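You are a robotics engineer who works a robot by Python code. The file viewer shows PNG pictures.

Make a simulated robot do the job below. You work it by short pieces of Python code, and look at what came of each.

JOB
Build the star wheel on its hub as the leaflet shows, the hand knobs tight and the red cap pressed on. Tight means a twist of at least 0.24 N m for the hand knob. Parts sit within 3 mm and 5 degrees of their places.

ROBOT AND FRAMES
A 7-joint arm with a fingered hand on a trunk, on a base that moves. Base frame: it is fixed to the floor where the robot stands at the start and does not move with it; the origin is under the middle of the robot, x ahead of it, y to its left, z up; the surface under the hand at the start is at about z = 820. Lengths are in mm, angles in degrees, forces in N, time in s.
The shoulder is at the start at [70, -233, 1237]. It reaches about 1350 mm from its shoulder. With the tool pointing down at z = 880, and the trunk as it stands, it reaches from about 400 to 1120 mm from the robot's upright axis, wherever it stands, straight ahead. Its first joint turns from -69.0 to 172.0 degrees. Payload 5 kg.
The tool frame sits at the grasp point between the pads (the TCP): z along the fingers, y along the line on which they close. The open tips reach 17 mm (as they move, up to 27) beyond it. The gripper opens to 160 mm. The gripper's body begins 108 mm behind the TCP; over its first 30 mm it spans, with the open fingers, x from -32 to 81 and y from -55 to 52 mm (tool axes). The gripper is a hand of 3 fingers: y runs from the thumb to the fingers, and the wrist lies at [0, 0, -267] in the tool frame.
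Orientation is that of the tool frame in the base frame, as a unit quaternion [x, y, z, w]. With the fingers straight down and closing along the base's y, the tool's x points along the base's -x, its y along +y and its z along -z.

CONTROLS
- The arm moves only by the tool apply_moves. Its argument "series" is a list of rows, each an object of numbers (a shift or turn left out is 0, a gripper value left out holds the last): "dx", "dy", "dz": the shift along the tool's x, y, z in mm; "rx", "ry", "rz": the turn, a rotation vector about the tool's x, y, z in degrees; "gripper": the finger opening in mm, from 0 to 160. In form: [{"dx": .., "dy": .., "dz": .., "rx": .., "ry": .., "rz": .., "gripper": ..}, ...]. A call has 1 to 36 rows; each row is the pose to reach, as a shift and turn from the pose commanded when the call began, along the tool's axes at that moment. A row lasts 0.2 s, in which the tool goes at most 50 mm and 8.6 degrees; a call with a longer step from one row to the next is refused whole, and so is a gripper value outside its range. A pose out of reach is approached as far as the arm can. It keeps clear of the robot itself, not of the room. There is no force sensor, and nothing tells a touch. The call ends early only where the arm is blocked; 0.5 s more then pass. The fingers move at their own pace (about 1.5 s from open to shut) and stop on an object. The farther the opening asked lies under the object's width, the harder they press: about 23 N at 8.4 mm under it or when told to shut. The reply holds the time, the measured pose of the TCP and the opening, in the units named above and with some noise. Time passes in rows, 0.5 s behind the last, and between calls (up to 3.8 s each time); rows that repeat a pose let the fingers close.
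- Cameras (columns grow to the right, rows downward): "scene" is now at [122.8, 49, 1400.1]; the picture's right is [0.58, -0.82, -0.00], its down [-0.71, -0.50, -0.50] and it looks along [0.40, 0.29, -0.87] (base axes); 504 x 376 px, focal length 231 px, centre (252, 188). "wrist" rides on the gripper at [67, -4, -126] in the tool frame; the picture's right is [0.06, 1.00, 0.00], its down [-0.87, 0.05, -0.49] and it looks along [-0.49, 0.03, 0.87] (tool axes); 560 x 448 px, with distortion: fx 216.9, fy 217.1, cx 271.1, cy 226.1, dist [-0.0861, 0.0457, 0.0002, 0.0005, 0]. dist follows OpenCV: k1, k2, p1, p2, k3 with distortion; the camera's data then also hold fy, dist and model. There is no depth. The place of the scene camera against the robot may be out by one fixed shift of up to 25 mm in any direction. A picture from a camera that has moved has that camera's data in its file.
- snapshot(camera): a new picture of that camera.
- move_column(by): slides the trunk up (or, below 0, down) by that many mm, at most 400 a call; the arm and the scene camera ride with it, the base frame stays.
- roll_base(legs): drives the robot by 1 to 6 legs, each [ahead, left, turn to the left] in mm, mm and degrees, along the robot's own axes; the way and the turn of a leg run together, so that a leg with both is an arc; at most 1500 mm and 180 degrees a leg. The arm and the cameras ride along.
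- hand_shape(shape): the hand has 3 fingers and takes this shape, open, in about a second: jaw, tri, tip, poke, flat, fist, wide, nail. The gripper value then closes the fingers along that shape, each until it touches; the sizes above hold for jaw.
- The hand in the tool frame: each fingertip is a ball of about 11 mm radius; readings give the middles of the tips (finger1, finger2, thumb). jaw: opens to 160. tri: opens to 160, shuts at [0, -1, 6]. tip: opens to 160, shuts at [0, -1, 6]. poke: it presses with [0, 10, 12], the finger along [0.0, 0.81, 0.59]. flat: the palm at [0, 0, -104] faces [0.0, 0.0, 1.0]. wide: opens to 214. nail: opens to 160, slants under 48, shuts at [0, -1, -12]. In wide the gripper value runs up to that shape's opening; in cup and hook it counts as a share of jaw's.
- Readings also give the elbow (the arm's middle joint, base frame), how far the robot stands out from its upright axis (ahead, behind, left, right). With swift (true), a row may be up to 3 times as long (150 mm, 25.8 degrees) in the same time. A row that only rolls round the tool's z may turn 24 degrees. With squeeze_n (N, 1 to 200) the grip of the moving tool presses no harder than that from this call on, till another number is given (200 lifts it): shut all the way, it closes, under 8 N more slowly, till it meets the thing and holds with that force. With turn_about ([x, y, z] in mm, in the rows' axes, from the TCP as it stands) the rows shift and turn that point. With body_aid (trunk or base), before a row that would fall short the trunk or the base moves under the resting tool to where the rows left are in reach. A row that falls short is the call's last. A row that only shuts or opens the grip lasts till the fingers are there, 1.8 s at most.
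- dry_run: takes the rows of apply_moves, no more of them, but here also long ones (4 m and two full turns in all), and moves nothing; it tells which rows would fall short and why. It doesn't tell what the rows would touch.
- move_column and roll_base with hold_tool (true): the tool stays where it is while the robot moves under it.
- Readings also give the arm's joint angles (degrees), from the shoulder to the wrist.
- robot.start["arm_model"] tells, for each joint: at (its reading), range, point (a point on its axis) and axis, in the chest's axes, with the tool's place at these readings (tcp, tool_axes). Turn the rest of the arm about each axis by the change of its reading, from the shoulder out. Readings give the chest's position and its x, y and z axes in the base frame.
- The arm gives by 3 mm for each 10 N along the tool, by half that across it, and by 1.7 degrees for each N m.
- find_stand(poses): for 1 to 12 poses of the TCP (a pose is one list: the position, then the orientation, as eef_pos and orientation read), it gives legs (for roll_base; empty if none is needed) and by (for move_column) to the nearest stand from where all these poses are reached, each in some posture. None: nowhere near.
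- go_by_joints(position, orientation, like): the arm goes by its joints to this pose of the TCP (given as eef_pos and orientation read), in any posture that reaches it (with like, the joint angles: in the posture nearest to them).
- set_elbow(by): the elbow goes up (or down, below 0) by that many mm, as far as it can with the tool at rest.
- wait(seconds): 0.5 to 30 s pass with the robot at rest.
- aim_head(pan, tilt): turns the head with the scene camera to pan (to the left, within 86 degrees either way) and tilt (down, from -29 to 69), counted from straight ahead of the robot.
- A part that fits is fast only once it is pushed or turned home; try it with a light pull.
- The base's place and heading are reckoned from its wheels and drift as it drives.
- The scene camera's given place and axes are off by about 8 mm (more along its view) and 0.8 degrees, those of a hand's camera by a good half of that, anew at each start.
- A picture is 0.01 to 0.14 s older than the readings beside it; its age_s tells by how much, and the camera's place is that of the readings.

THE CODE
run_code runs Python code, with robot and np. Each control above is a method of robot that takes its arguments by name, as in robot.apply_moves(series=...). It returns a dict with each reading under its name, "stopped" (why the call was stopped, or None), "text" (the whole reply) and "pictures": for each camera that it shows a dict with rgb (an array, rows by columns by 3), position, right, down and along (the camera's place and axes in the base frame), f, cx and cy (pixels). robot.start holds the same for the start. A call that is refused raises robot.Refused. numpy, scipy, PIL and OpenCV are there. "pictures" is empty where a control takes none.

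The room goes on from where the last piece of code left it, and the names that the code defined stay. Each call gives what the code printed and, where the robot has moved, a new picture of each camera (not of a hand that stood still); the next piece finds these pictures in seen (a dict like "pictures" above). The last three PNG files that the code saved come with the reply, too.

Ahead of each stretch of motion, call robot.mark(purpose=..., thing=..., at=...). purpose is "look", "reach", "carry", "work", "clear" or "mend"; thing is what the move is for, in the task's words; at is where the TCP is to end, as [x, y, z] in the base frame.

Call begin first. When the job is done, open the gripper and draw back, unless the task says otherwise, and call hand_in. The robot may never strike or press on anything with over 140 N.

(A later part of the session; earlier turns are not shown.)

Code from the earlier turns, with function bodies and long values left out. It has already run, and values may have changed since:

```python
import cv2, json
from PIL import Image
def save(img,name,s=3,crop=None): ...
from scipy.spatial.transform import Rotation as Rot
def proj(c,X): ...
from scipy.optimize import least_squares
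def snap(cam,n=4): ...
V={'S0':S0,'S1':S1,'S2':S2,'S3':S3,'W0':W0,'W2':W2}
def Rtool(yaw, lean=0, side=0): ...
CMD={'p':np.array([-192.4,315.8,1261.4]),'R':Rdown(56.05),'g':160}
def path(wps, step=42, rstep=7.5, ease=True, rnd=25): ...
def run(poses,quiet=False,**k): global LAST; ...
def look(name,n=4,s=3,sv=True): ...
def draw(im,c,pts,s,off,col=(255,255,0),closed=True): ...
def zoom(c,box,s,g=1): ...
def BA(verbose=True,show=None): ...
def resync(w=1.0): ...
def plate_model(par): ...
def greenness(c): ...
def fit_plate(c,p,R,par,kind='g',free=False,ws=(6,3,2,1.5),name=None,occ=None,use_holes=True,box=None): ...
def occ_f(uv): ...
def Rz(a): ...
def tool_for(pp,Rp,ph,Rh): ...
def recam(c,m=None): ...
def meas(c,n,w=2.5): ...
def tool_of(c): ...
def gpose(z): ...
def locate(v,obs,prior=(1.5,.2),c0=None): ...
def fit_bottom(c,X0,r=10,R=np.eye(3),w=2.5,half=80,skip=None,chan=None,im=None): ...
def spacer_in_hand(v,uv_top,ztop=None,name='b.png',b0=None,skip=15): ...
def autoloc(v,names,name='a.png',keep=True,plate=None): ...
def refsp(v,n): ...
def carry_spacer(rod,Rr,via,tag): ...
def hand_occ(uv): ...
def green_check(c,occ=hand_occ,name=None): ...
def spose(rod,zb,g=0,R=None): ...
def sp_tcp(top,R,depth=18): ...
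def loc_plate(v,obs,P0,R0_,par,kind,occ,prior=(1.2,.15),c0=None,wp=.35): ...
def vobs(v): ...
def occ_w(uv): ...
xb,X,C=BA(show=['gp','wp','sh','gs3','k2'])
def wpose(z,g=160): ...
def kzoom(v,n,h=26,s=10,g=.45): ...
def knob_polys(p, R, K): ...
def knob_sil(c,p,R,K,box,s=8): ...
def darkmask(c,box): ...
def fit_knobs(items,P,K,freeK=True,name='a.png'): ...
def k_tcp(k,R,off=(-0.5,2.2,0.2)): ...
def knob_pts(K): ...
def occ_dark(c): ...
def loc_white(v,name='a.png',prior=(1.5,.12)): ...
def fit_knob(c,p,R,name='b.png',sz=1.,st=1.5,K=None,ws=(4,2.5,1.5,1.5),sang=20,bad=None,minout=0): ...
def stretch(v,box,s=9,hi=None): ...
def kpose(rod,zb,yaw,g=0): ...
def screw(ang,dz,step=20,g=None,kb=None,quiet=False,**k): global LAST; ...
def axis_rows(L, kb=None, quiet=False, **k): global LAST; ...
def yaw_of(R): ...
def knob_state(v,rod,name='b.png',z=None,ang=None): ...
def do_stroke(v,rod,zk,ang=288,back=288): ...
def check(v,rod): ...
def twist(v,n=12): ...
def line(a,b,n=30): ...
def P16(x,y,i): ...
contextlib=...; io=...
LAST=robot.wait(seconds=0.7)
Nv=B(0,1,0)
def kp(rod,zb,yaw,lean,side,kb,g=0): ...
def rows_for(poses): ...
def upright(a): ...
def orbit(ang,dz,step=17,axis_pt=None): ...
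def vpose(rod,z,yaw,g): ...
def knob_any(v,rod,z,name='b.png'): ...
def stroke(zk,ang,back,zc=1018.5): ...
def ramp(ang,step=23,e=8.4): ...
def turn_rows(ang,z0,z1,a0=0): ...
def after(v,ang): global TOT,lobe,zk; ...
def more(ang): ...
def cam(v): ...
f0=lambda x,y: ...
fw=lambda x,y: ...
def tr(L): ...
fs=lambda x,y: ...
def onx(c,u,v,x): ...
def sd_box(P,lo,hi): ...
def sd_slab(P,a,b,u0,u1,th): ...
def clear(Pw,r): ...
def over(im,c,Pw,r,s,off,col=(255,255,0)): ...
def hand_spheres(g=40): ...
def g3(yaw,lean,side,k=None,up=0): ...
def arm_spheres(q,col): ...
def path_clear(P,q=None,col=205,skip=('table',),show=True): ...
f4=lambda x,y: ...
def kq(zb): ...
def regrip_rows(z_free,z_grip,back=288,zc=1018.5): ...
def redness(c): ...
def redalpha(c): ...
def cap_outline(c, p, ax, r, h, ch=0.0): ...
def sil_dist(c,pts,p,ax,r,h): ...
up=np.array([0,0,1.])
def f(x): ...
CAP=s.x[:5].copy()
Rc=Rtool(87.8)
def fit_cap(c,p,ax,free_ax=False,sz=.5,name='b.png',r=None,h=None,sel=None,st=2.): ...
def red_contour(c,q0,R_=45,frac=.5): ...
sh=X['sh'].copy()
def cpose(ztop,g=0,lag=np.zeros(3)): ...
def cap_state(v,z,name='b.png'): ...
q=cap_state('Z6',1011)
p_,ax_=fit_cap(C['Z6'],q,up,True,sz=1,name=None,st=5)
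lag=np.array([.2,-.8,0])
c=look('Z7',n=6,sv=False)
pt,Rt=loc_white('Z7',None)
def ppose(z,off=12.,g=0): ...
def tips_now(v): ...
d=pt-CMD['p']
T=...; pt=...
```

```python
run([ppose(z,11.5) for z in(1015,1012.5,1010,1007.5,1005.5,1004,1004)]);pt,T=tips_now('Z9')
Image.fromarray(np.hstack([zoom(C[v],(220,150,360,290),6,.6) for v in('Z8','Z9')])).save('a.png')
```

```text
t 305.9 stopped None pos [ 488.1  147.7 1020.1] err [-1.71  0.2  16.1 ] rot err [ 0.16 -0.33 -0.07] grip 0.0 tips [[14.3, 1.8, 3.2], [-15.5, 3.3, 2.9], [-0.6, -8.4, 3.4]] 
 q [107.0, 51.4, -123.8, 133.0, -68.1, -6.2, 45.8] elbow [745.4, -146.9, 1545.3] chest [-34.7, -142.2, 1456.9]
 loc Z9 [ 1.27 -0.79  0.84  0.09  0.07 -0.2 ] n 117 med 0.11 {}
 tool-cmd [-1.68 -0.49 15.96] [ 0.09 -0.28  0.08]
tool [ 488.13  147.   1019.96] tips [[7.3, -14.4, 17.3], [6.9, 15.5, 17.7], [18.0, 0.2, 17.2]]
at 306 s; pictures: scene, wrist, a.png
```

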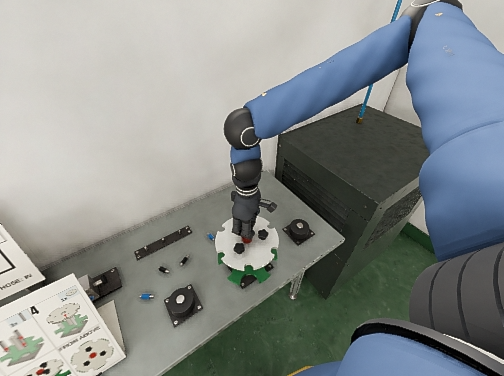

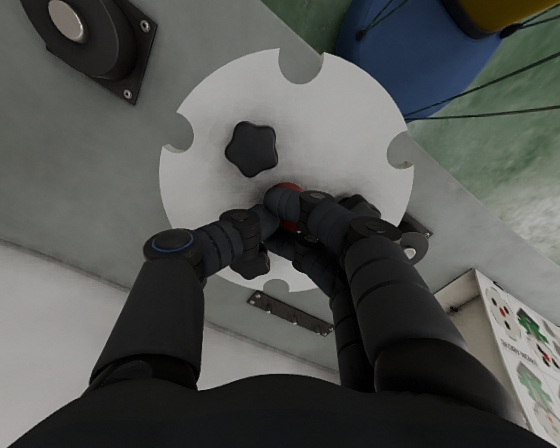

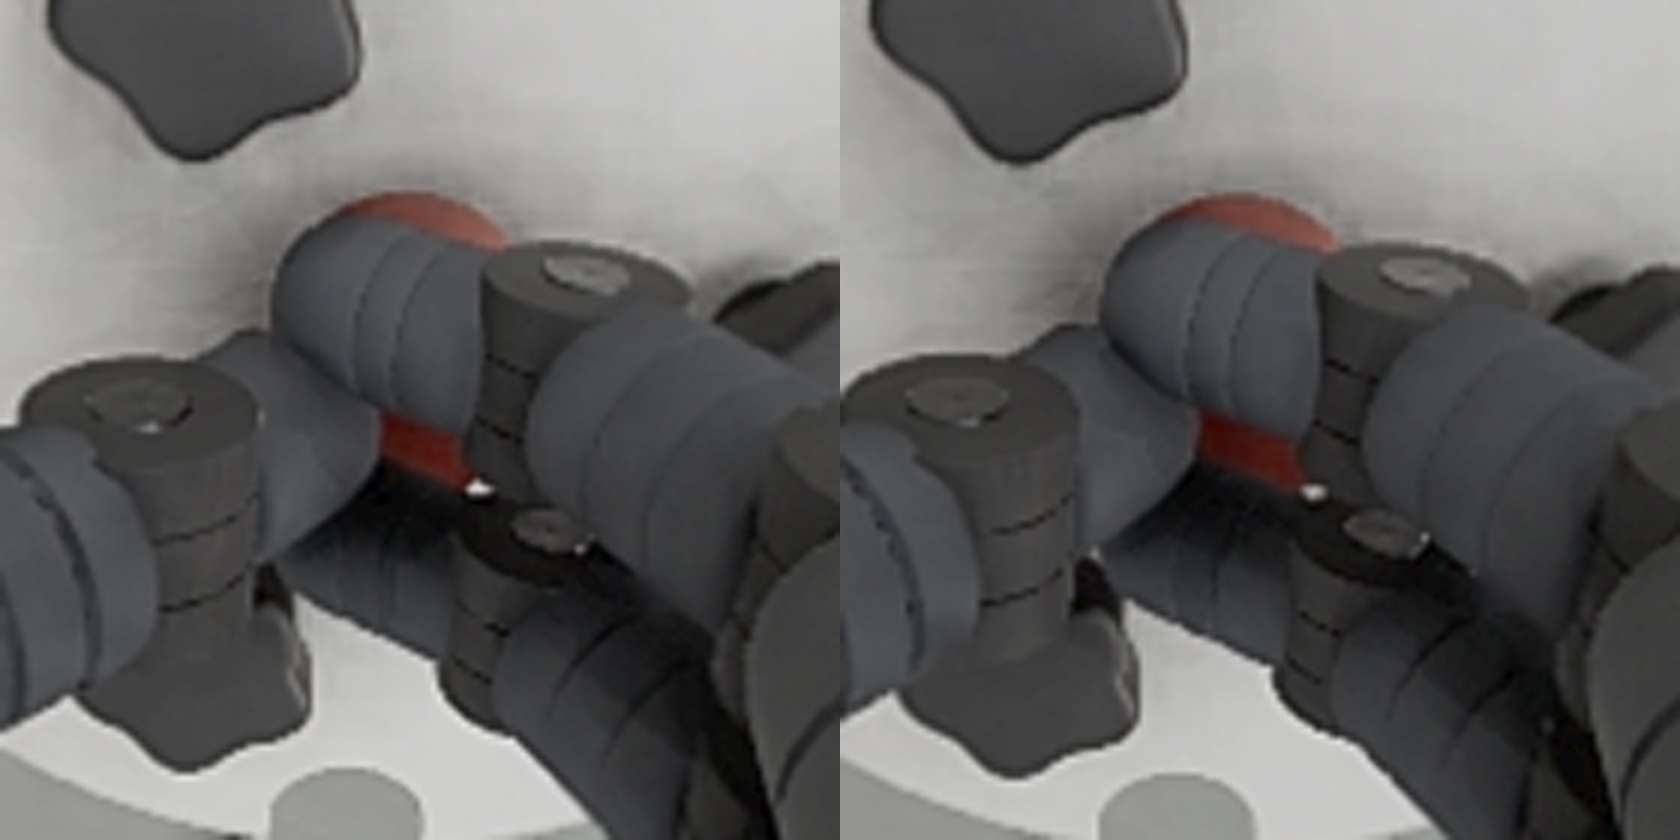

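```python
ims=[]
for v in('Z6','Z7','Z8','Z9'):
    c=C[v];q=proj(c,sh-[0,0,5])[0].astype(int);box=(q[0]-40,q[1]-40,q[0]+40,q[1]+40);im=zoom(c,box,11,.7)
    for dz,col in((2.2,(0,255,255)),(7.4,(255,255,0))):
        t_,b_,_,_=cap_outline(c,sh+[0,0,dz],up,*CAP[3:]);draw(im,c,t_,11,box[:2],col);draw(im,c,b_,11,box[:2],col)
    ims.append(im)
Image.fromarray(np.vstack([np.hstack(ims[:2]),np.hstack(ims[2:])])).save('a.png')
s=snap('scene',8);V['S_z9']=s;save(s['rgb'],'b.png',14,(205,190,295,275))
```

```text
at 306 s; pictures: a.png, b.png
```

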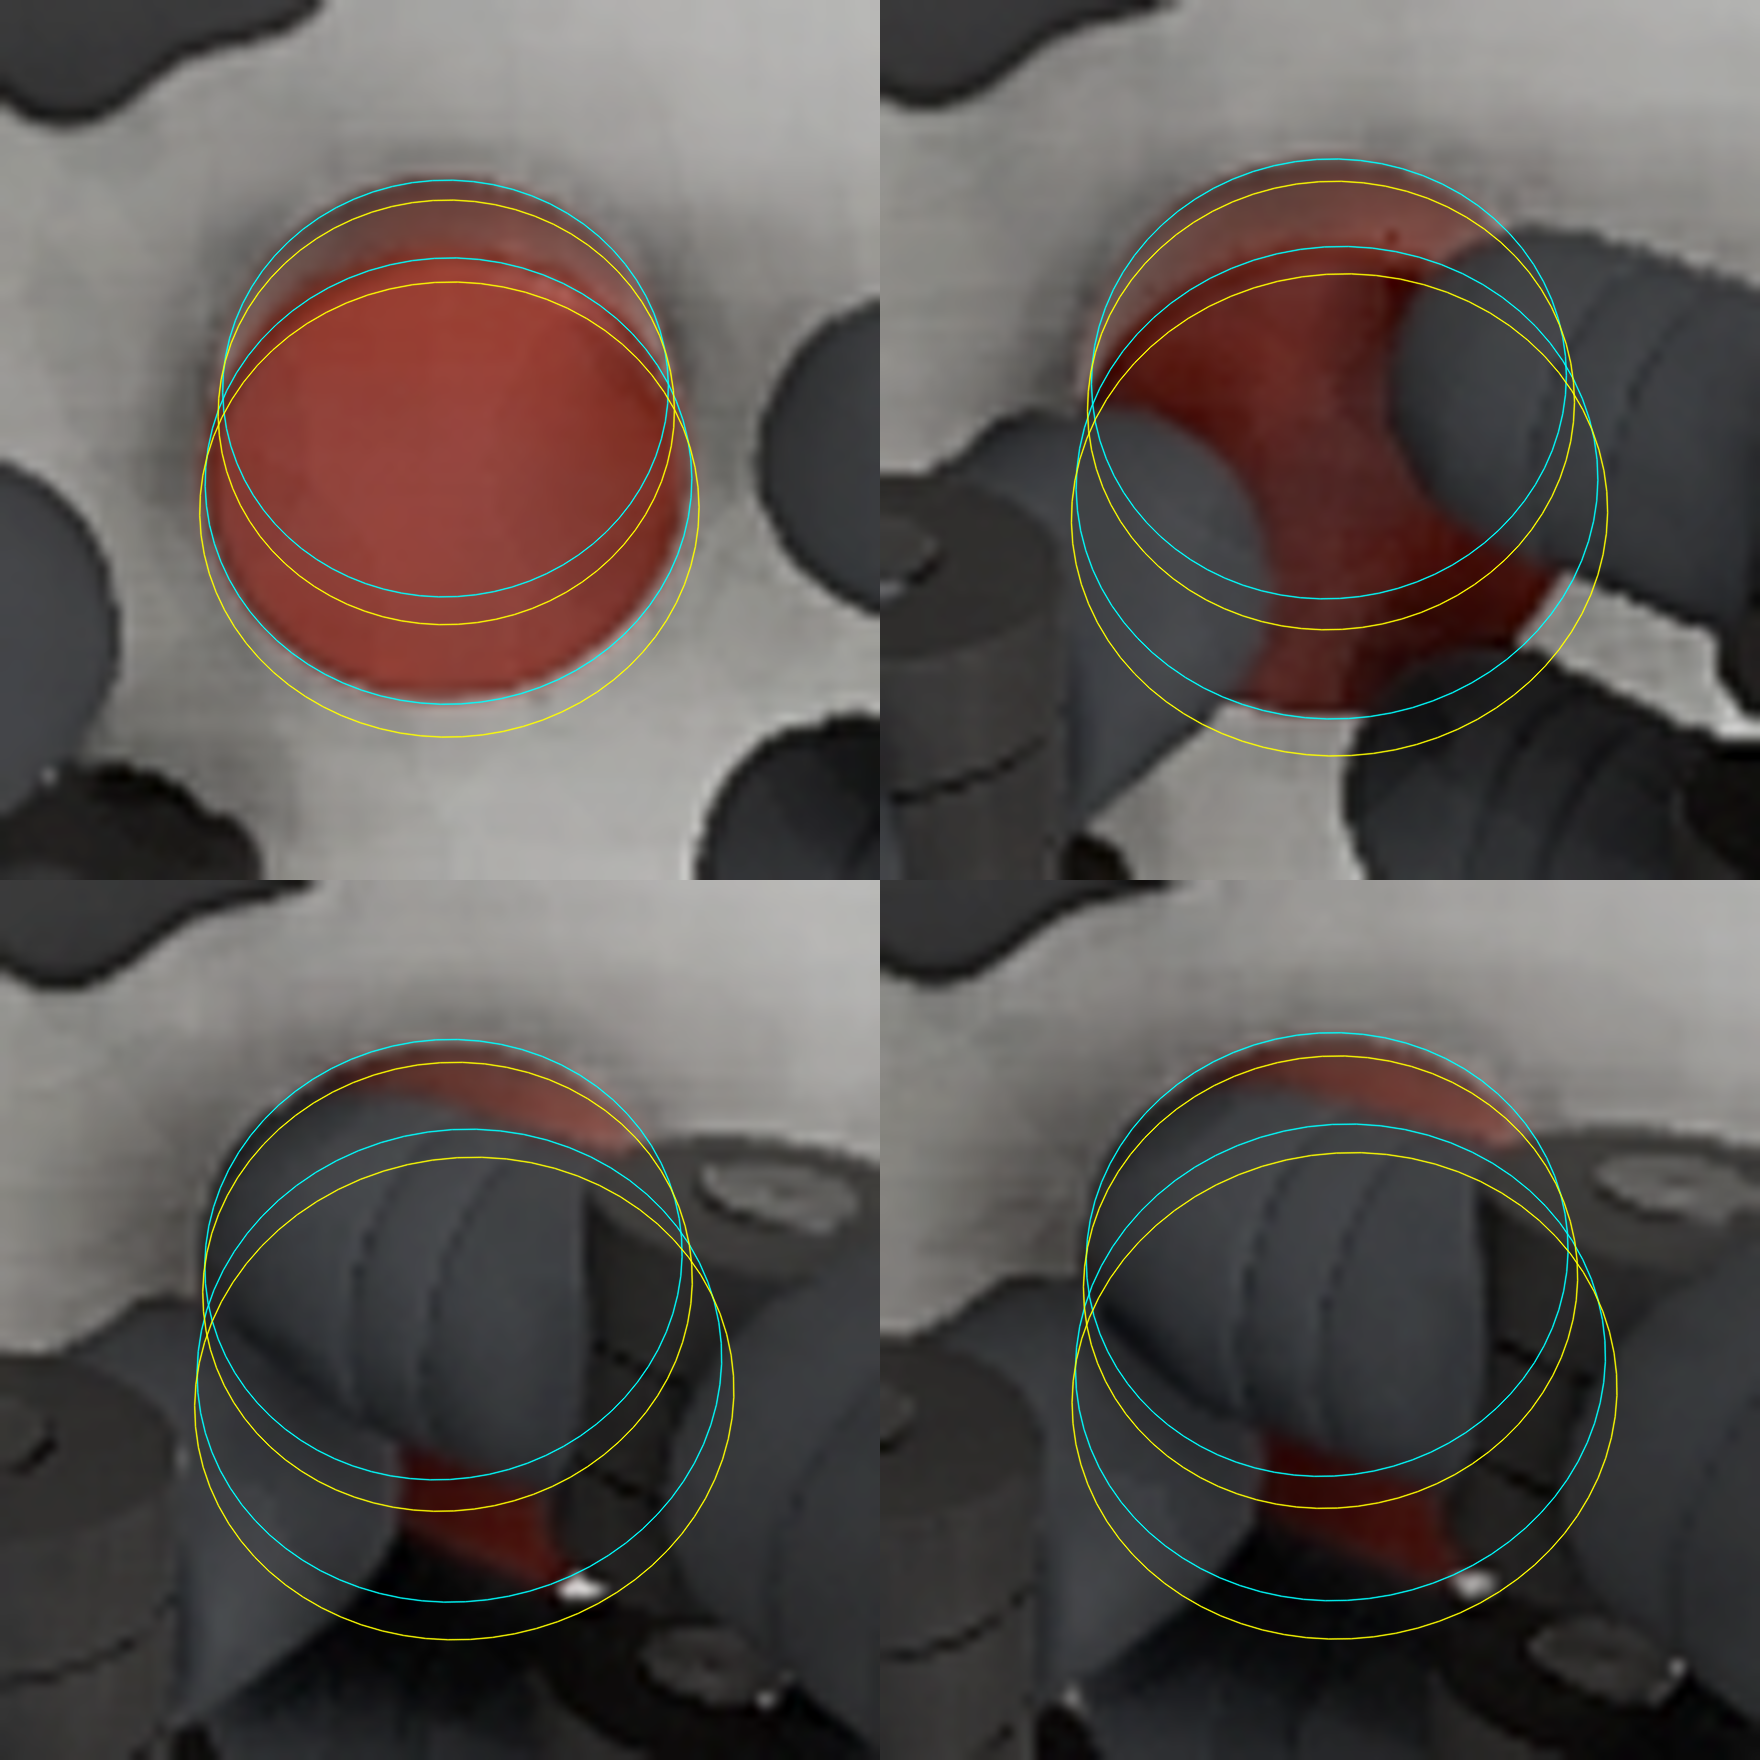

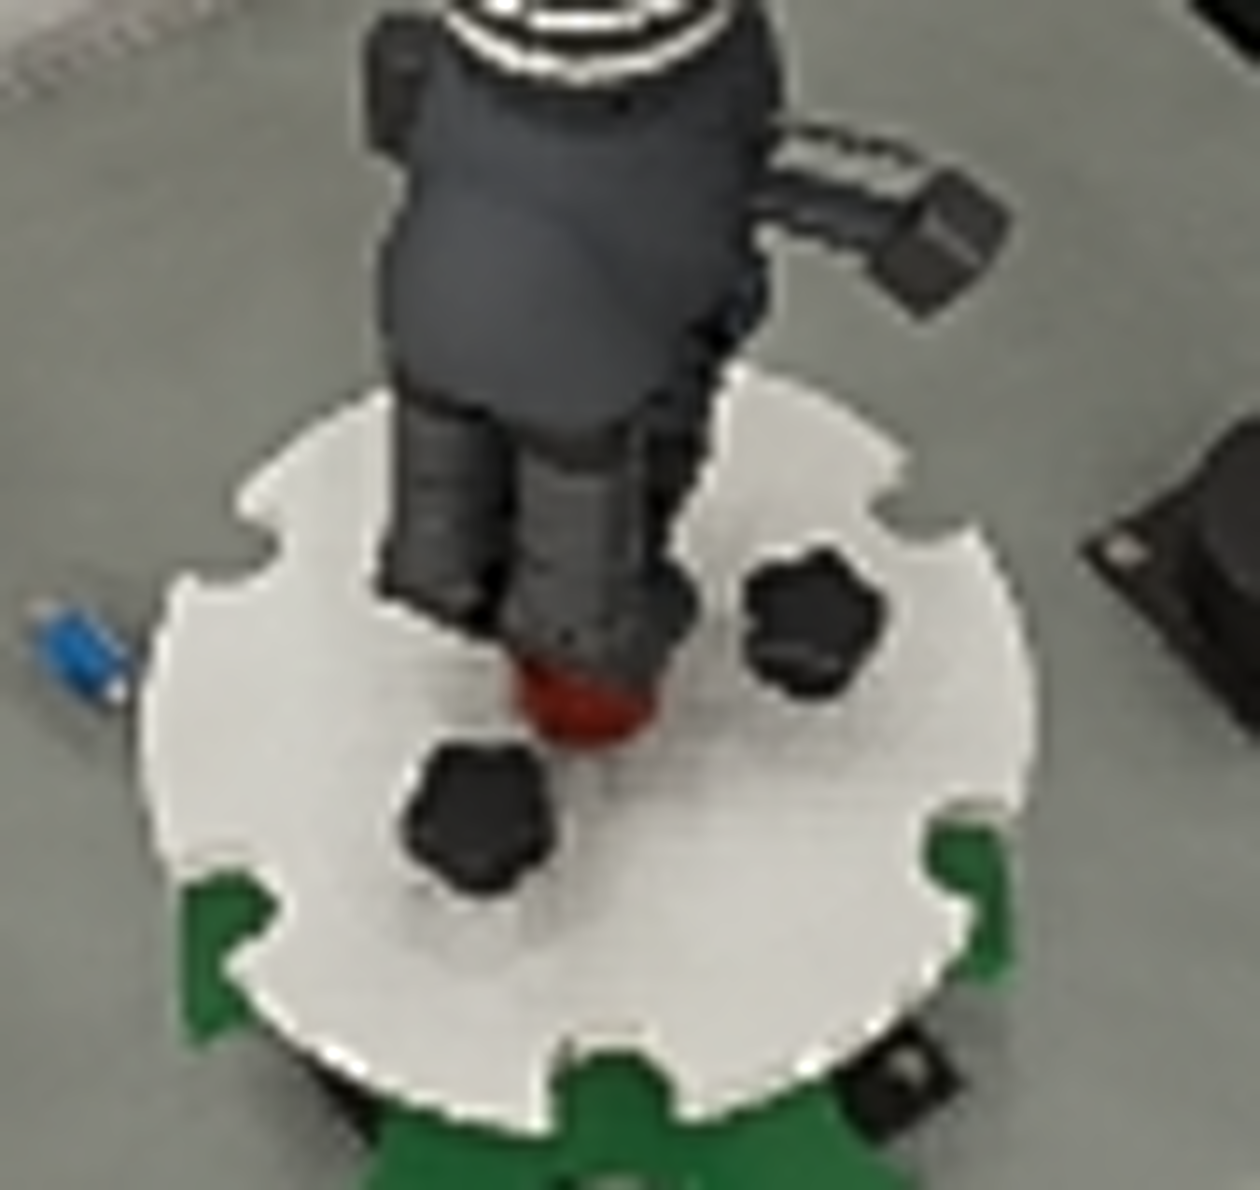

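```python
run([ppose(z,11.2) for z in(1002,1000,998.5,998)]);pt,T=tips_now('Z10')
lag6=np.array([.9,-.6,0]);pv=cpose(1034,40,lag6)
robot.mark(purpose='clear',thing='red cap',at=pv[0].round(1).tolist())
run([ppose(1003,11.2),ppose(1011,11.5),ppose(1020,11.5),ppose(1028,11,4),ppose(1033,7,24),pv,pv])
c=look('Z11',n=8);q=cap_state('Z11',1002,'b.png');q6=cap_state('Z6',1002,None)
p_,ax_=fit_cap(C['Z11'],q,up,True,sz=1,name=None,st=5);print(p_-sh,ax_)
```

```text
t 307.1 stopped None pos [ 487.9  147.9 1019.6] err [-1.61  0.39 21.6 ] rot err [ 0.31 -0.49 -0.15] grip 0.8 tips [[15.0, 1.6, 1.9], [-15.1, 3.5, 1.9], [-0.1, -7.9, 1.4]] 
 q [106.8, 51.3, -123.7, 133.0, -68.2, -6.5, 45.8] elbow [742.8, -142.2, 1548.0] chest [-35.8, -143.8, 1455.5]
 loc Z10 [ 0.4  -1.02  0.65  0.1   0.01 -0.06] n 118 med 0.1 {}
 tool-cmd [-1.58 -0.39 21.36] [ 0.13 -0.47  0.09]
tool [ 487.94  147.12 1019.36] tips [[7.3, -14.9, 18.0], [6.5, 15.2, 18.1], [17.3, -0.2, 18.6]]
t 309.7 stopped None pos [ 479.   146.8 1038.4] err [-1.   -0.35  2.8 ] rot err [ 0.08 -0.08 -0.23] grip 39.7 tips [[15.1, 31.2, 6.3], [-15.0, 30.3, 6.3], [0.2, -31.6, 5.3]] 
 q [108.8, 51.1, -123.1, 134.9, -68.9, -4.7, 48.1] elbow [741.2, -144.6, 1558.5] chest [-32.2, -139.3, 1456.1]
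 loc Z11 [ 0.7  -0.38  1.    0.05  0.03 -0.08] n 115 med 0.1 {}
 tool-cmd [-0.27 -0.34  1.12] [ 0.16 -0.03 -0.01]
 cap n 81 med 0.11 delta [ 0.32 -0.47  1.49  0.    0.  ]
Z11 tool z 1036.72 cap top free [ 0.32 -0.47  4.11] on axis [0.29 0.02 3.02] in tool [-0.21  0.95 34.31]
 loc Z6 [-0.29 -0.63  0.56  0.04  0.03 -0.04] n 114 med 0.08 {}
 tool-cmd [-0.02 -0.9   0.86] [ 0.14 -0.05 -0.  ]
 cap n 80 med 0.11 delta [ 0.28 -0.84  0.89  0.   -0.  ]
Z6 tool z 1036.46 cap top free [ 0.28 -0.84  3.51] on axis [0.23 0.01 1.6 ] in tool [-0.77  1.28 35.48]
 cap n 80 med 0.1 delta [ 0.12 -0.18  0.69 -0.58  1.08]
[ 0.41 -0.17  3.72] [0.02 0.01 1.  ]
at 310 s; pictures: scene, wrist, Z11.png, b.png
```

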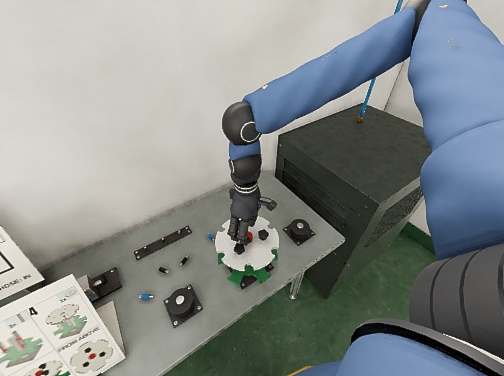

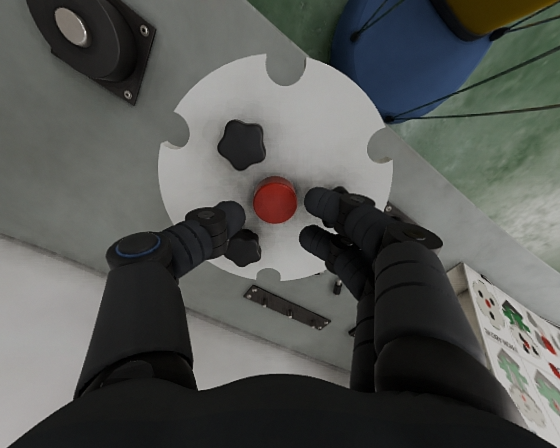

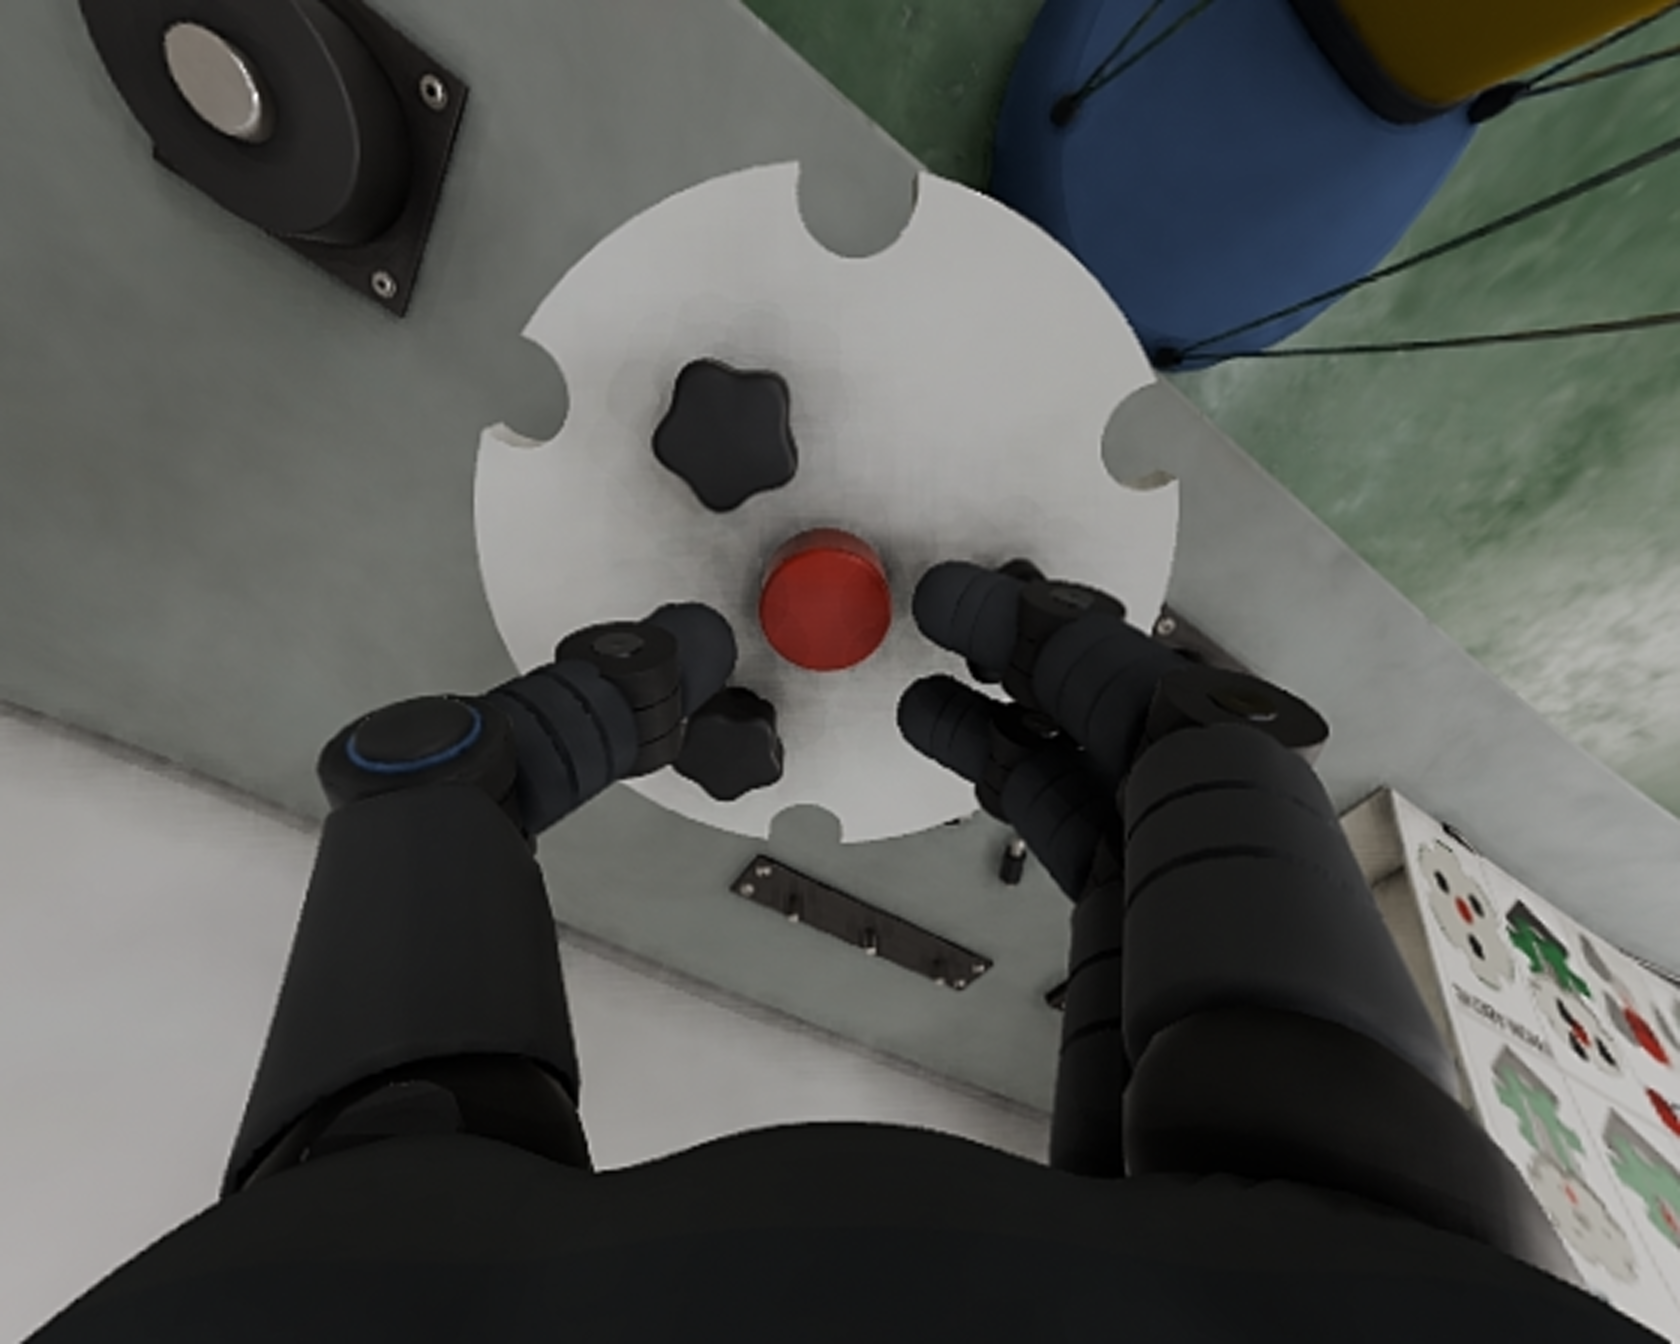

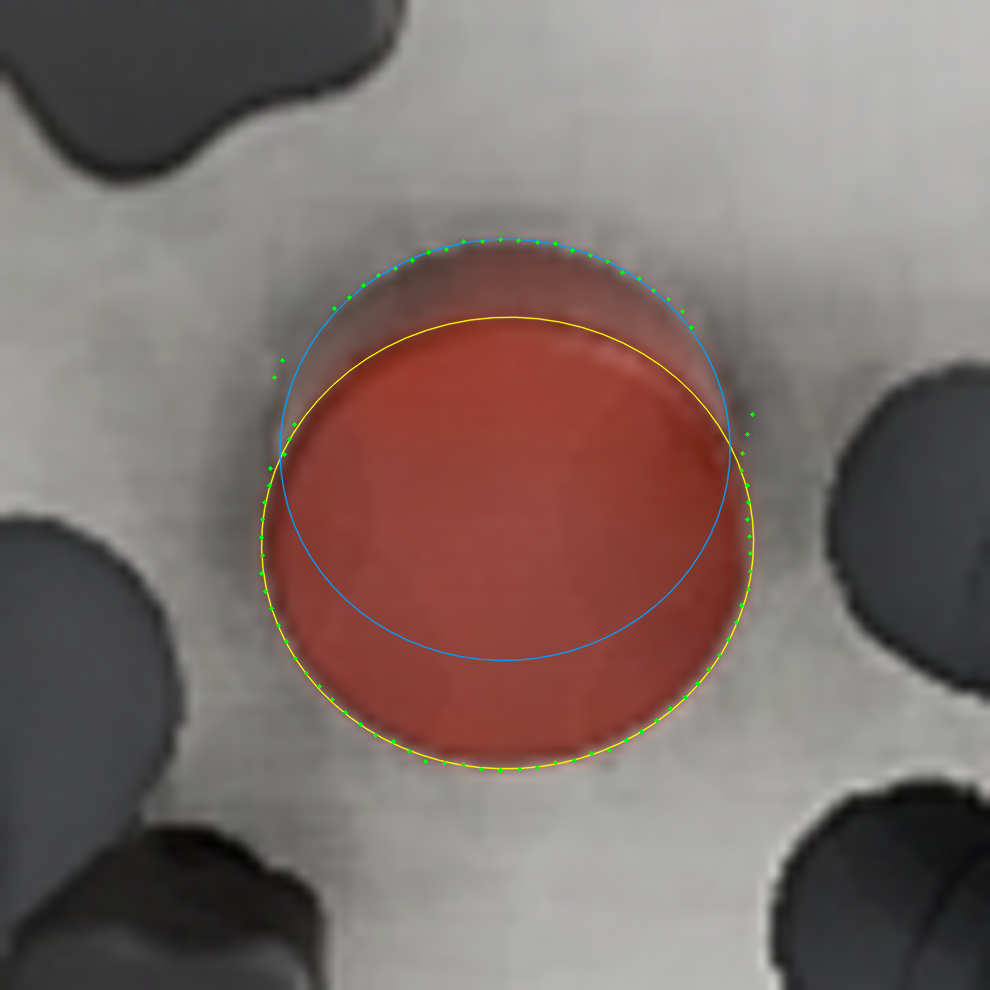

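```python
def red_edges(c,p,w=3.):
    top,bot,n,ft=cap_outline(c,p,up,*CAP[3:]);uv=np.vstack([proj(c,top),proj(c,bot)]);from scipy.spatial import ConvexHull
    hv=uv[ConvexHull(uv).vertices];ctr=hv.mean(0);rgb=c['rgb'].astype(np.float32);out=[]
    for i,q in enumerate(hv):
        t=hv[(i+1)%len(hv)]-hv[i-1];nn=np.array([t[1],-t[0]]);nn/=np.linalg.norm(nn);nn*=np.sign(nn@(q-ctr));s=np.arange(-w,w+.01,.1)
        U_=(q+s[:,None]*nn).astype(np.float32);S=cv2.remap(rgb,U_[:,:1],U_[:,1:],cv2.INTER_LINEAR)[:,0];G=S[:,1]
        lo,hi=G[:8].mean(),G[-8:].mean()
        if hi<lo+30 or (S[:8,0]-S[:8,1]).mean()<10: continue
        g=np.gradient(G);k_=np.maximum(g-.3*g.max(),0);out.append(q+(k_@s/k_.sum())*nn)
    return np.array(out)
look('Z11b',n=24,sv=False);loc_white('Z11b',None)
for v in('Z6','Z7','Z8','Z9','Z10','Z11','Z11b'):
    c=C[v];e=red_edges(c,sh+[0.2,0,2.6])
    s=least_squares(lambda x:sil_dist(c,e,sh+[x[0],x[1],3.],up,*CAP[3:]),[0,0],loss='soft_l1',f_scale=.2)
    s2=least_squares(lambda x:sil_dist(c,e,sh+x,up,*CAP[3:]),[0,0,3.],loss='soft_l1',f_scale=.2)
    with contextlib.redirect_stdout(io.StringIO()): pk,Rk_=fit_knob(c,np.array([503.15,100.2,1010.]),Rz(8.4),name=None,sz=.05,st=.05,minout=40)
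    print(v,len(e),'xy at z=3',s.x.round(2),'free',s2.x.round(2),'rms',s.fun.std().round(2),'| knob C',pk.round(2),(np.degrees(np.arctan2(Rk_[1,0],Rk_[0,0]))%72).round(1))
```

```text
loc Z11b [ 0.7  -0.38  1.    0.05  0.03 -0.08] n 115 med 0.1 {}
 tool-cmd [-0.26 -0.34  1.12] [ 0.16 -0.03 -0.01]
Z6 66 xy at z=3 [ 0.23 -0.67] free [ 0.2  -0.11  1.77] rms 0.39 | knob C [ 503.39  100.11 1010.12] 8.3
Z7 29 xy at z=3 [ 0.79 -0.47] free [0.62 0.04 1.68] rms 0.57 | knob C [ 503.35  100.07 1010.41] 8.1
Z8 16 xy at z=3 [0.14 0.06] free [-0.34  1.63 -1.92] rms 0.24 | knob C [ 503.39  100.09 1010.31] 8.1
Z9 16 xy at z=3 [0.51 0.09] free [-0.51  3.7  -8.23] rms 0.24 | knob C [ 503.39  100.1  1010.39] 8.4
Z10 16 xy at z=3 [0.36 0.11] free [-0.43  3.06 -6.13] rms 0.21 | knob C [ 503.37  100.04 1010.52] 8.4
Z11 64 xy at z=3 [0.35 0.02] free [0.33 0.23 2.51] rms 0.31 | knob C [ 503.41  100.12 1010.11] 8.2
Z11b 64 xy at z=3 [0.35 0.02] free [0.33 0.23 2.51] rms 0.3 | knob C [ 503.41  100.12 1010.11] 8.2
at 310 s; pictures: none, as the robot has not moved
```

```python
def link_pts(x,s,y,hw):
    a=np.radians(38);ax=np.array([0,s*np.sin(a),-np.cos(a)]);do=np.array([0,s*np.cos(a),np.sin(a)]);tip=np.array([x,s*y,6. if s>0 else 4.5]);P=[]
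    for t in np.arange(-11,40,2.):
        for u in np.linspace(-hw,hw,9): P.append(tip+t*ax+11.5*do+[u,0,0])
        for d in(-6,0,6):
            for u in(-hw,hw): P.append(tip+t*ax+d*do+[u,0,0])
    return np.array(P)
KA=np.array([[506.81,192.03],[425.55,149.1],[503.15,100.2]])
def pinch_clear(yaw,x0,y0,g,z,side=0):
    R=Rtool(yaw,0,side);p=np.r_[sh[:2],z]-R@np.array([x0,y0,0]);y=g/2+11
    P=p+np.vstack([link_pts(15,1,y,11.5),link_pts(-15,1,y,11.5),link_pts(0,-1,y+.5,13)])@R.T
    d=np.linalg.norm(P[:,None,:2]-KA[None],axis=2).min(1)-16;h=P[:,2]-1009.8
    return (np.where((d<0)&(h<0),np.maximum(d,h),np.hypot(np.maximum(d,0),np.maximum(h,0)))).min(),P[:,2].min()-983.3
print('Z4 check',pinch_clear(87.8,.5,1.25,25,1012.2))
res=[]
for yaw in np.arange(27.8,148,3):
    for x0 in np.arange(-12,12.1,1.5):
        need=lambda dx:np.sqrt(max(31.5**2-dx**2,0))
        yf=max(need(15-x0),need(15+x0));yt=need(x0);g=(yf+yt)-22;y0=(yt-yf)/2
        res.append((round(pinch_clear(yaw,x0,y0,g,1008)[0],1),round(yaw,1),x0,round(y0,1),round(g,1)))
print(sorted(res)[::-1][:12])
```

```text
Z4 check (np.float64(-0.7923643299567456), np.float64(7.151774744081081))
[(np.float64(2.1), np.float64(48.8), np.float64(12.0), np.float64(-1.1), np.float64(38.5)), (np.float64(2.0), np.float64(126.8), np.float64(-12.0), np.float64(-1.1), np.float64(38.5)), (np.float64(0.7), np.float64(51.8), np.float64(12.0), np.float64(-1.1), np.float64(38.5)), (np.float64(0.6), np.float64(123.8), np.float64(-12.0), np.float64(-1.1), np.float64(38.5)), (np.float64(0.6), np.float64(48.8), np.float64(10.5), np.float64(-0.7), np.float64(38.9)), (np.float64(0.5), np.float64(126.8), np.float64(-10.5), np.float64(-0.7), np.float64(38.9)), (np.float64(-0.3), np.float64(45.8), np.float64(12.0), np.float64(-1.1), np.float64(38.5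)), (np.float64(-0.4), np.float64(129.8), np.float64(-12.0), np.float64(-1.1), np.float64(38.5)), (np.float64(-0.8), np.float64(51.8), np.float64(10.5), np.float64(-0.7), np.float64(38.9)), (np.float64(-0.9), np.float64(123.8), np.float64(-10.5), np.float64(-0.7), np.float64(38.9)), (np.float64(-0.9), np.float64(48.8), np.float64(9.0), np.float64(-0.4), np.float64(39.1)), (np.float64(-1.0), np.float64(126.8), np.float64(-9.0), np.float64(-0.4), np.float64(39.1))]
at 310 s; pictures: none, as the robot has not moved
```

```python
print(pinch_clear(48.8,12,-1.1,38.5,1009.5))
lag=np.array([-.1,-.4,1.2]);Rp=Rtool(48.8)
def tp(z,g,R=Rp): return (np.r_[sh[:2],z]-R@np.array([11.7,-1.1,0])-lag,R,g)
robot.mark(purpose='reach',thing='red cap',at=tp(1009.5,39)[0].round(1).tolist())
run(path([tp(1026,38.5),tp(1009.5,38.5)+(6,)],rstep=8))
c=look('Q0',n=6,sv=False);pt,Rt=loc_white('Q0',None);print('cap in tool',Rt.T@(sh+[0,0,3]-pt))
def cap_xy(v):
    c=C[v];e=red_edges(c,sh+[0.2,0,3.2],3.5)
    s=least_squares(lambda x:sil_dist(c,e,sh+[x[0],x[1],3.],up,*CAP[3:]),[0,0],loss='soft_l1',f_scale=.2)
    print(v,len(e),'xy at z=3',s.x.round(2),'in tool axes',(Rp.T@np.r_[s.x,0]).round(2))
cap_xy('Q0')
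Image.fromarray(zoom(C['Q0'],(170,120,400,310),6,.65)).save('a.png')
```

```text
(np.float64(2.089412184200963), np.float64(4.451774744081035))
t 312.0 stopped None pos [ 484.6  155.9 1009.7] err [-0.9  -1.17  1.4 ] rot err [ 0.09 -0.21  0.38] grip 39.2 tips [[15.1, 31.2, 6.3], [-14.9, 30.1, 6.0], [0.2, -31.6, 5.3]] 
 q [105.3, 50.4, -122.7, 132.5, -68.2, -6.8, 85.0] elbow [743.4, -133.4, 1535.6] chest [-32.5, -140.1, 1454.5]
 loc Q0 [-0.06 -0.49 -0.39  0.17  0.06 -0.04] n 133 med 0.11 {}
 tool-cmd [-0.91 -0.51  0.3 ] [-0.04  0.07  0.47]
cap in tool [11.09 -1.55  6.23]
Q0 59 xy at z=3 [0.27 0.03] in tool axes [-0.2  -0.18  0.  ]
at 312 s; pictures: scene, wrist, a.png
```

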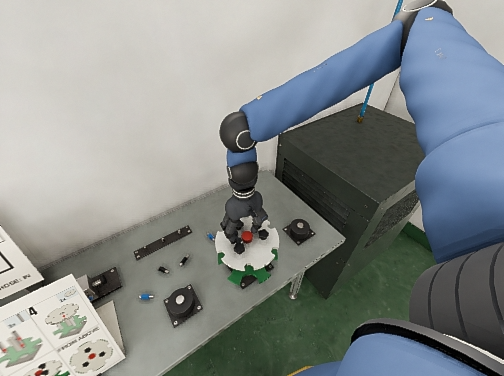

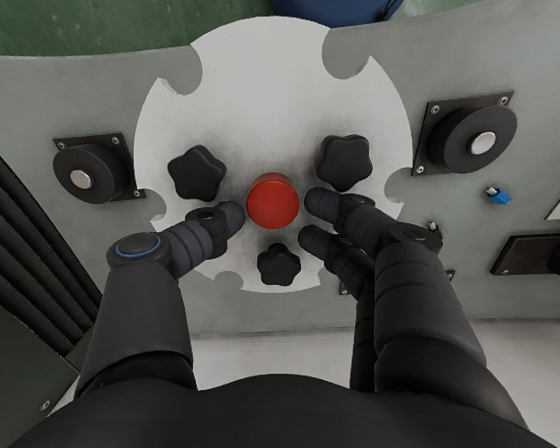

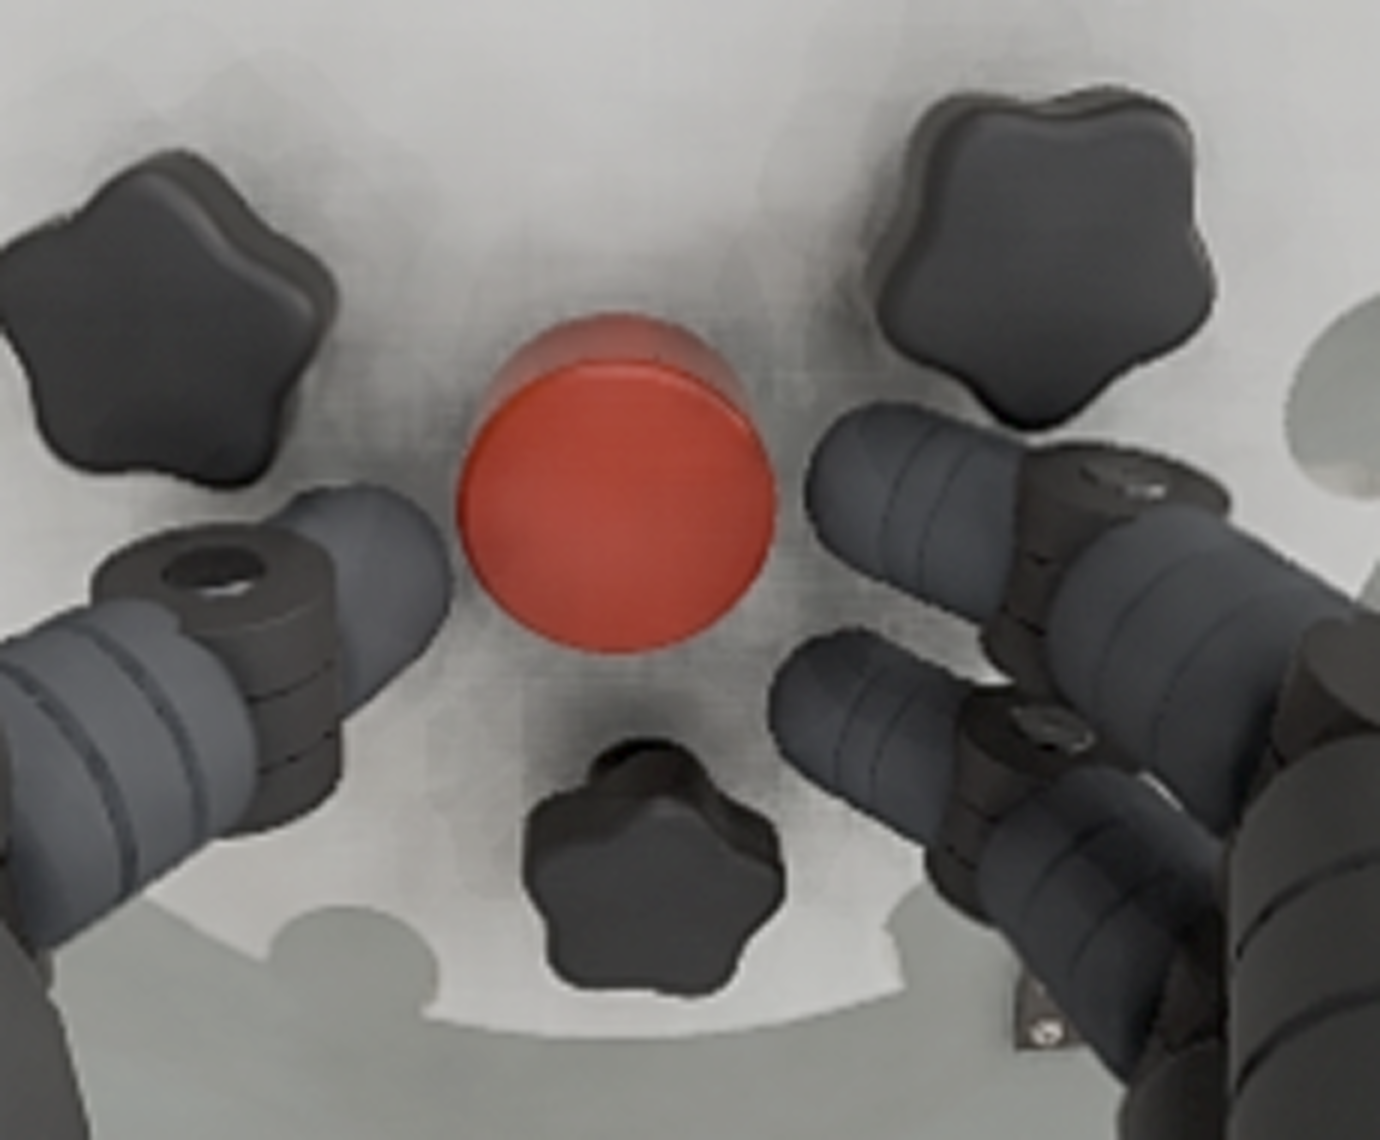

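```python
robot.mark(purpose='work',thing='red cap',at=tp(1012,30)[0].round(1).tolist())
run([tp(1009.5,29.5),tp(1009.5,29.5)])
c=look('Q1',n=6,sv=False);pt1,Rt=loc_white('Q1',None);cap_xy('Q1')
run([tp(1010.8,29.5),tp(1012,29.5)])
c=look('Q2',n=6,sv=False);pt2,Rt=loc_white('Q2',None);cap_xy('Q2');print('hand rose',pt2-pt1)
ims=[]
for v in('Q0','Q1','Q2'):
    c=C[v];q=proj(c,sh-[0,0,5])[0].astype(int);box=(q[0]-42,q[1]-42,q[0]+42,q[1]+42);im=zoom(c,box,8,.7)
    t_,b_,_,_=cap_outline(c,sh+[.27,0,3],up,*CAP[3:]);draw(im,c,t_,8,box[:2],(0,255,255));draw(im,c,b_,8,box[:2],(0,255,255));ims.append(im)
Image.fromarray(np.hstack(ims)).save('a.png')
```

```text
t 313.3 stopped None pos [ 485.9  155.1 1008.8] err [ 0.4  -1.97  0.5 ] rot err [ 0.09 -0.21  0.38] grip 29.5 tips [[15.3, 26.3, 6.5], [-15.0, 17.9, 4.0], [0.3, -26.0, 4.0]] 
 q [105.3, 50.5, -122.7, 132.4, -68.3, -6.8, 84.9] elbow [743.1, -133.4, 1534.9] chest [-32.0, -140.5, 1454.5]
 loc Q1 [ 0.11  1.17  0.35  0.24  0.03 -0.06] n 133 med 0.11 {}
 tool-cmd [ 0.03 -0.99  0.54] [0.03 0.07 0.49]
Q1 39 xy at z=3 [0.3  0.05] in tool axes [-0.23 -0.19  0.  ]
t 314.2 stopped None pos [ 485.   155.5 1009.6] err [-0.5  -1.57 -1.2 ] rot err [ 0.09 -0.21  0.38] grip 30.6 tips [[15.3, 26.3, 6.5], [-15.3, 23.6, 5.6], [0.0, -26.4, 5.0]] 
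 q [105.4, 50.4, -122.6, 132.5, -68.3, -6.7, 85.0] elbow [746.1, -132.9, 1538.0] chest [-32.0, -140.3, 1454.4]
 loc Q2 [-0.17  0.01 -0.39  0.16  0.04 -0.06] n 131 med 0.11 {}
 tool-cmd [-0.58 -0.36 -0.94] [-0.02  0.06  0.52]
Q2 48 xy at z=3 [0.22 0.05] in tool axes [-0.19 -0.13  0.  ]
hand rose [-0.61  0.63  1.03]
at 314 s; pictures: scene, wrist
```

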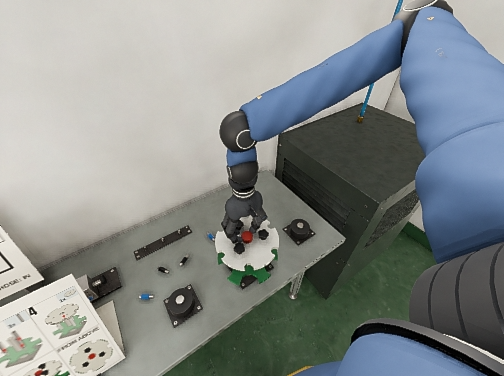

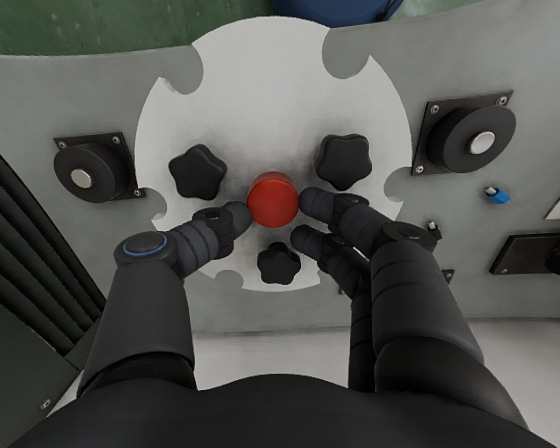

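```python
p0=CMD['p'].copy();pe=p0+[0,0,150]+45*Nv
P=[tp(1010.5,36),tp(1010.5,38.5)];CMDs=dict(CMD);CMD['p'],CMD['g']=P[-1][0],38.5
P+=path([(p0+[0,0,22],None,38.5,12),(p0+[0,0,60]+5*Nv,None,50,30),(pe,None,90)]);CMD.update(CMDs)
txt=robot.dry_run(series=rows_for(P))['text'];print(len(P),txt)
if 'every row' in txt:
    robot.mark(purpose='clear',thing='red cap',at=pe.round(1).tolist())
    run(P)
    c=look('F0',n=8);pt,Rt=loc_white('F0',None);cap_xy('F0')
    for nm,xy,la in(('A',KA[0],10.1),('B',KA[1],55.8),('C',KA[2],8.4)):
        for v in('Q0','F0'):
            with contextlib.redirect_stdout(io.StringIO()): pk,Rk_=fit_knob(C[v],np.r_[xy,1010.],Rz(la),name=None,sz=1,st=.05,minout=40)
            print(nm,v,pk.round(1),(np.degrees(np.arctan2(Rk_[1,0],Rk_[0,0]))%72).round(1),'was',la)
    s=snap('scene',8);V['SF']=s;Image.fromarray(np.vstack([zoom(V[v],(0,160,360,376),4) for v in('SC','SF')])).save('b.png')
```

```text
9 every row is in reach
fingertips at the last pose, as now bent (base frame): [[478.0, 201.0, 1157.0], [500.0, 222.0, 1157.0], [528.0, 177.0, 1158.0]]
t 316.9 stopped None pos [ 508.3  195.4 1163.3] err [-0.38 -0.24  2.5 ] rot err [ 0.21  0.09 -0.28] grip 89.9 tips [[15.0, 54.7, 6.3], [-15.0, 54.9, 7.4], [-0.2, -57.0, 4.6]] 
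 q [121.3, 49.4, -120.5, 130.4, -72.7, 11.0, 84.8] elbow [719.7, -155.6, 1644.2] chest [-33.8, -139.6, 1455.6]
 loc F0 [ 0.42  0.29 -1.17  0.05  0.05 -0.1 ] n 178 med 0.08 {}
 tool-cmd [-2.14  0.8   1.6 ] [0.14 0.1  0.01]
F0 72 xy at z=3 [ 0.36 -0.01] in tool axes [-0.23 -0.28  0.  ]
A Q0 [ 506.6  191.4 1010.8] 10.5 was 10.1
A F0 [ 506.7  191.5 1011.1] 10.4 was 10.1
B Q0 [ 426.   148.4 1011.7] 55.8 was 55.8
B F0 [ 426.   149.  1012.4] 55.8 was 55.8
C Q0 [ 503.   100.3 1011. ] 8.8 was 8.4
C F0 [ 503.1  100.7 1012.8] 8.2 was 8.4
at 317 s; pictures: scene, wrist, F0.png, b.png
```

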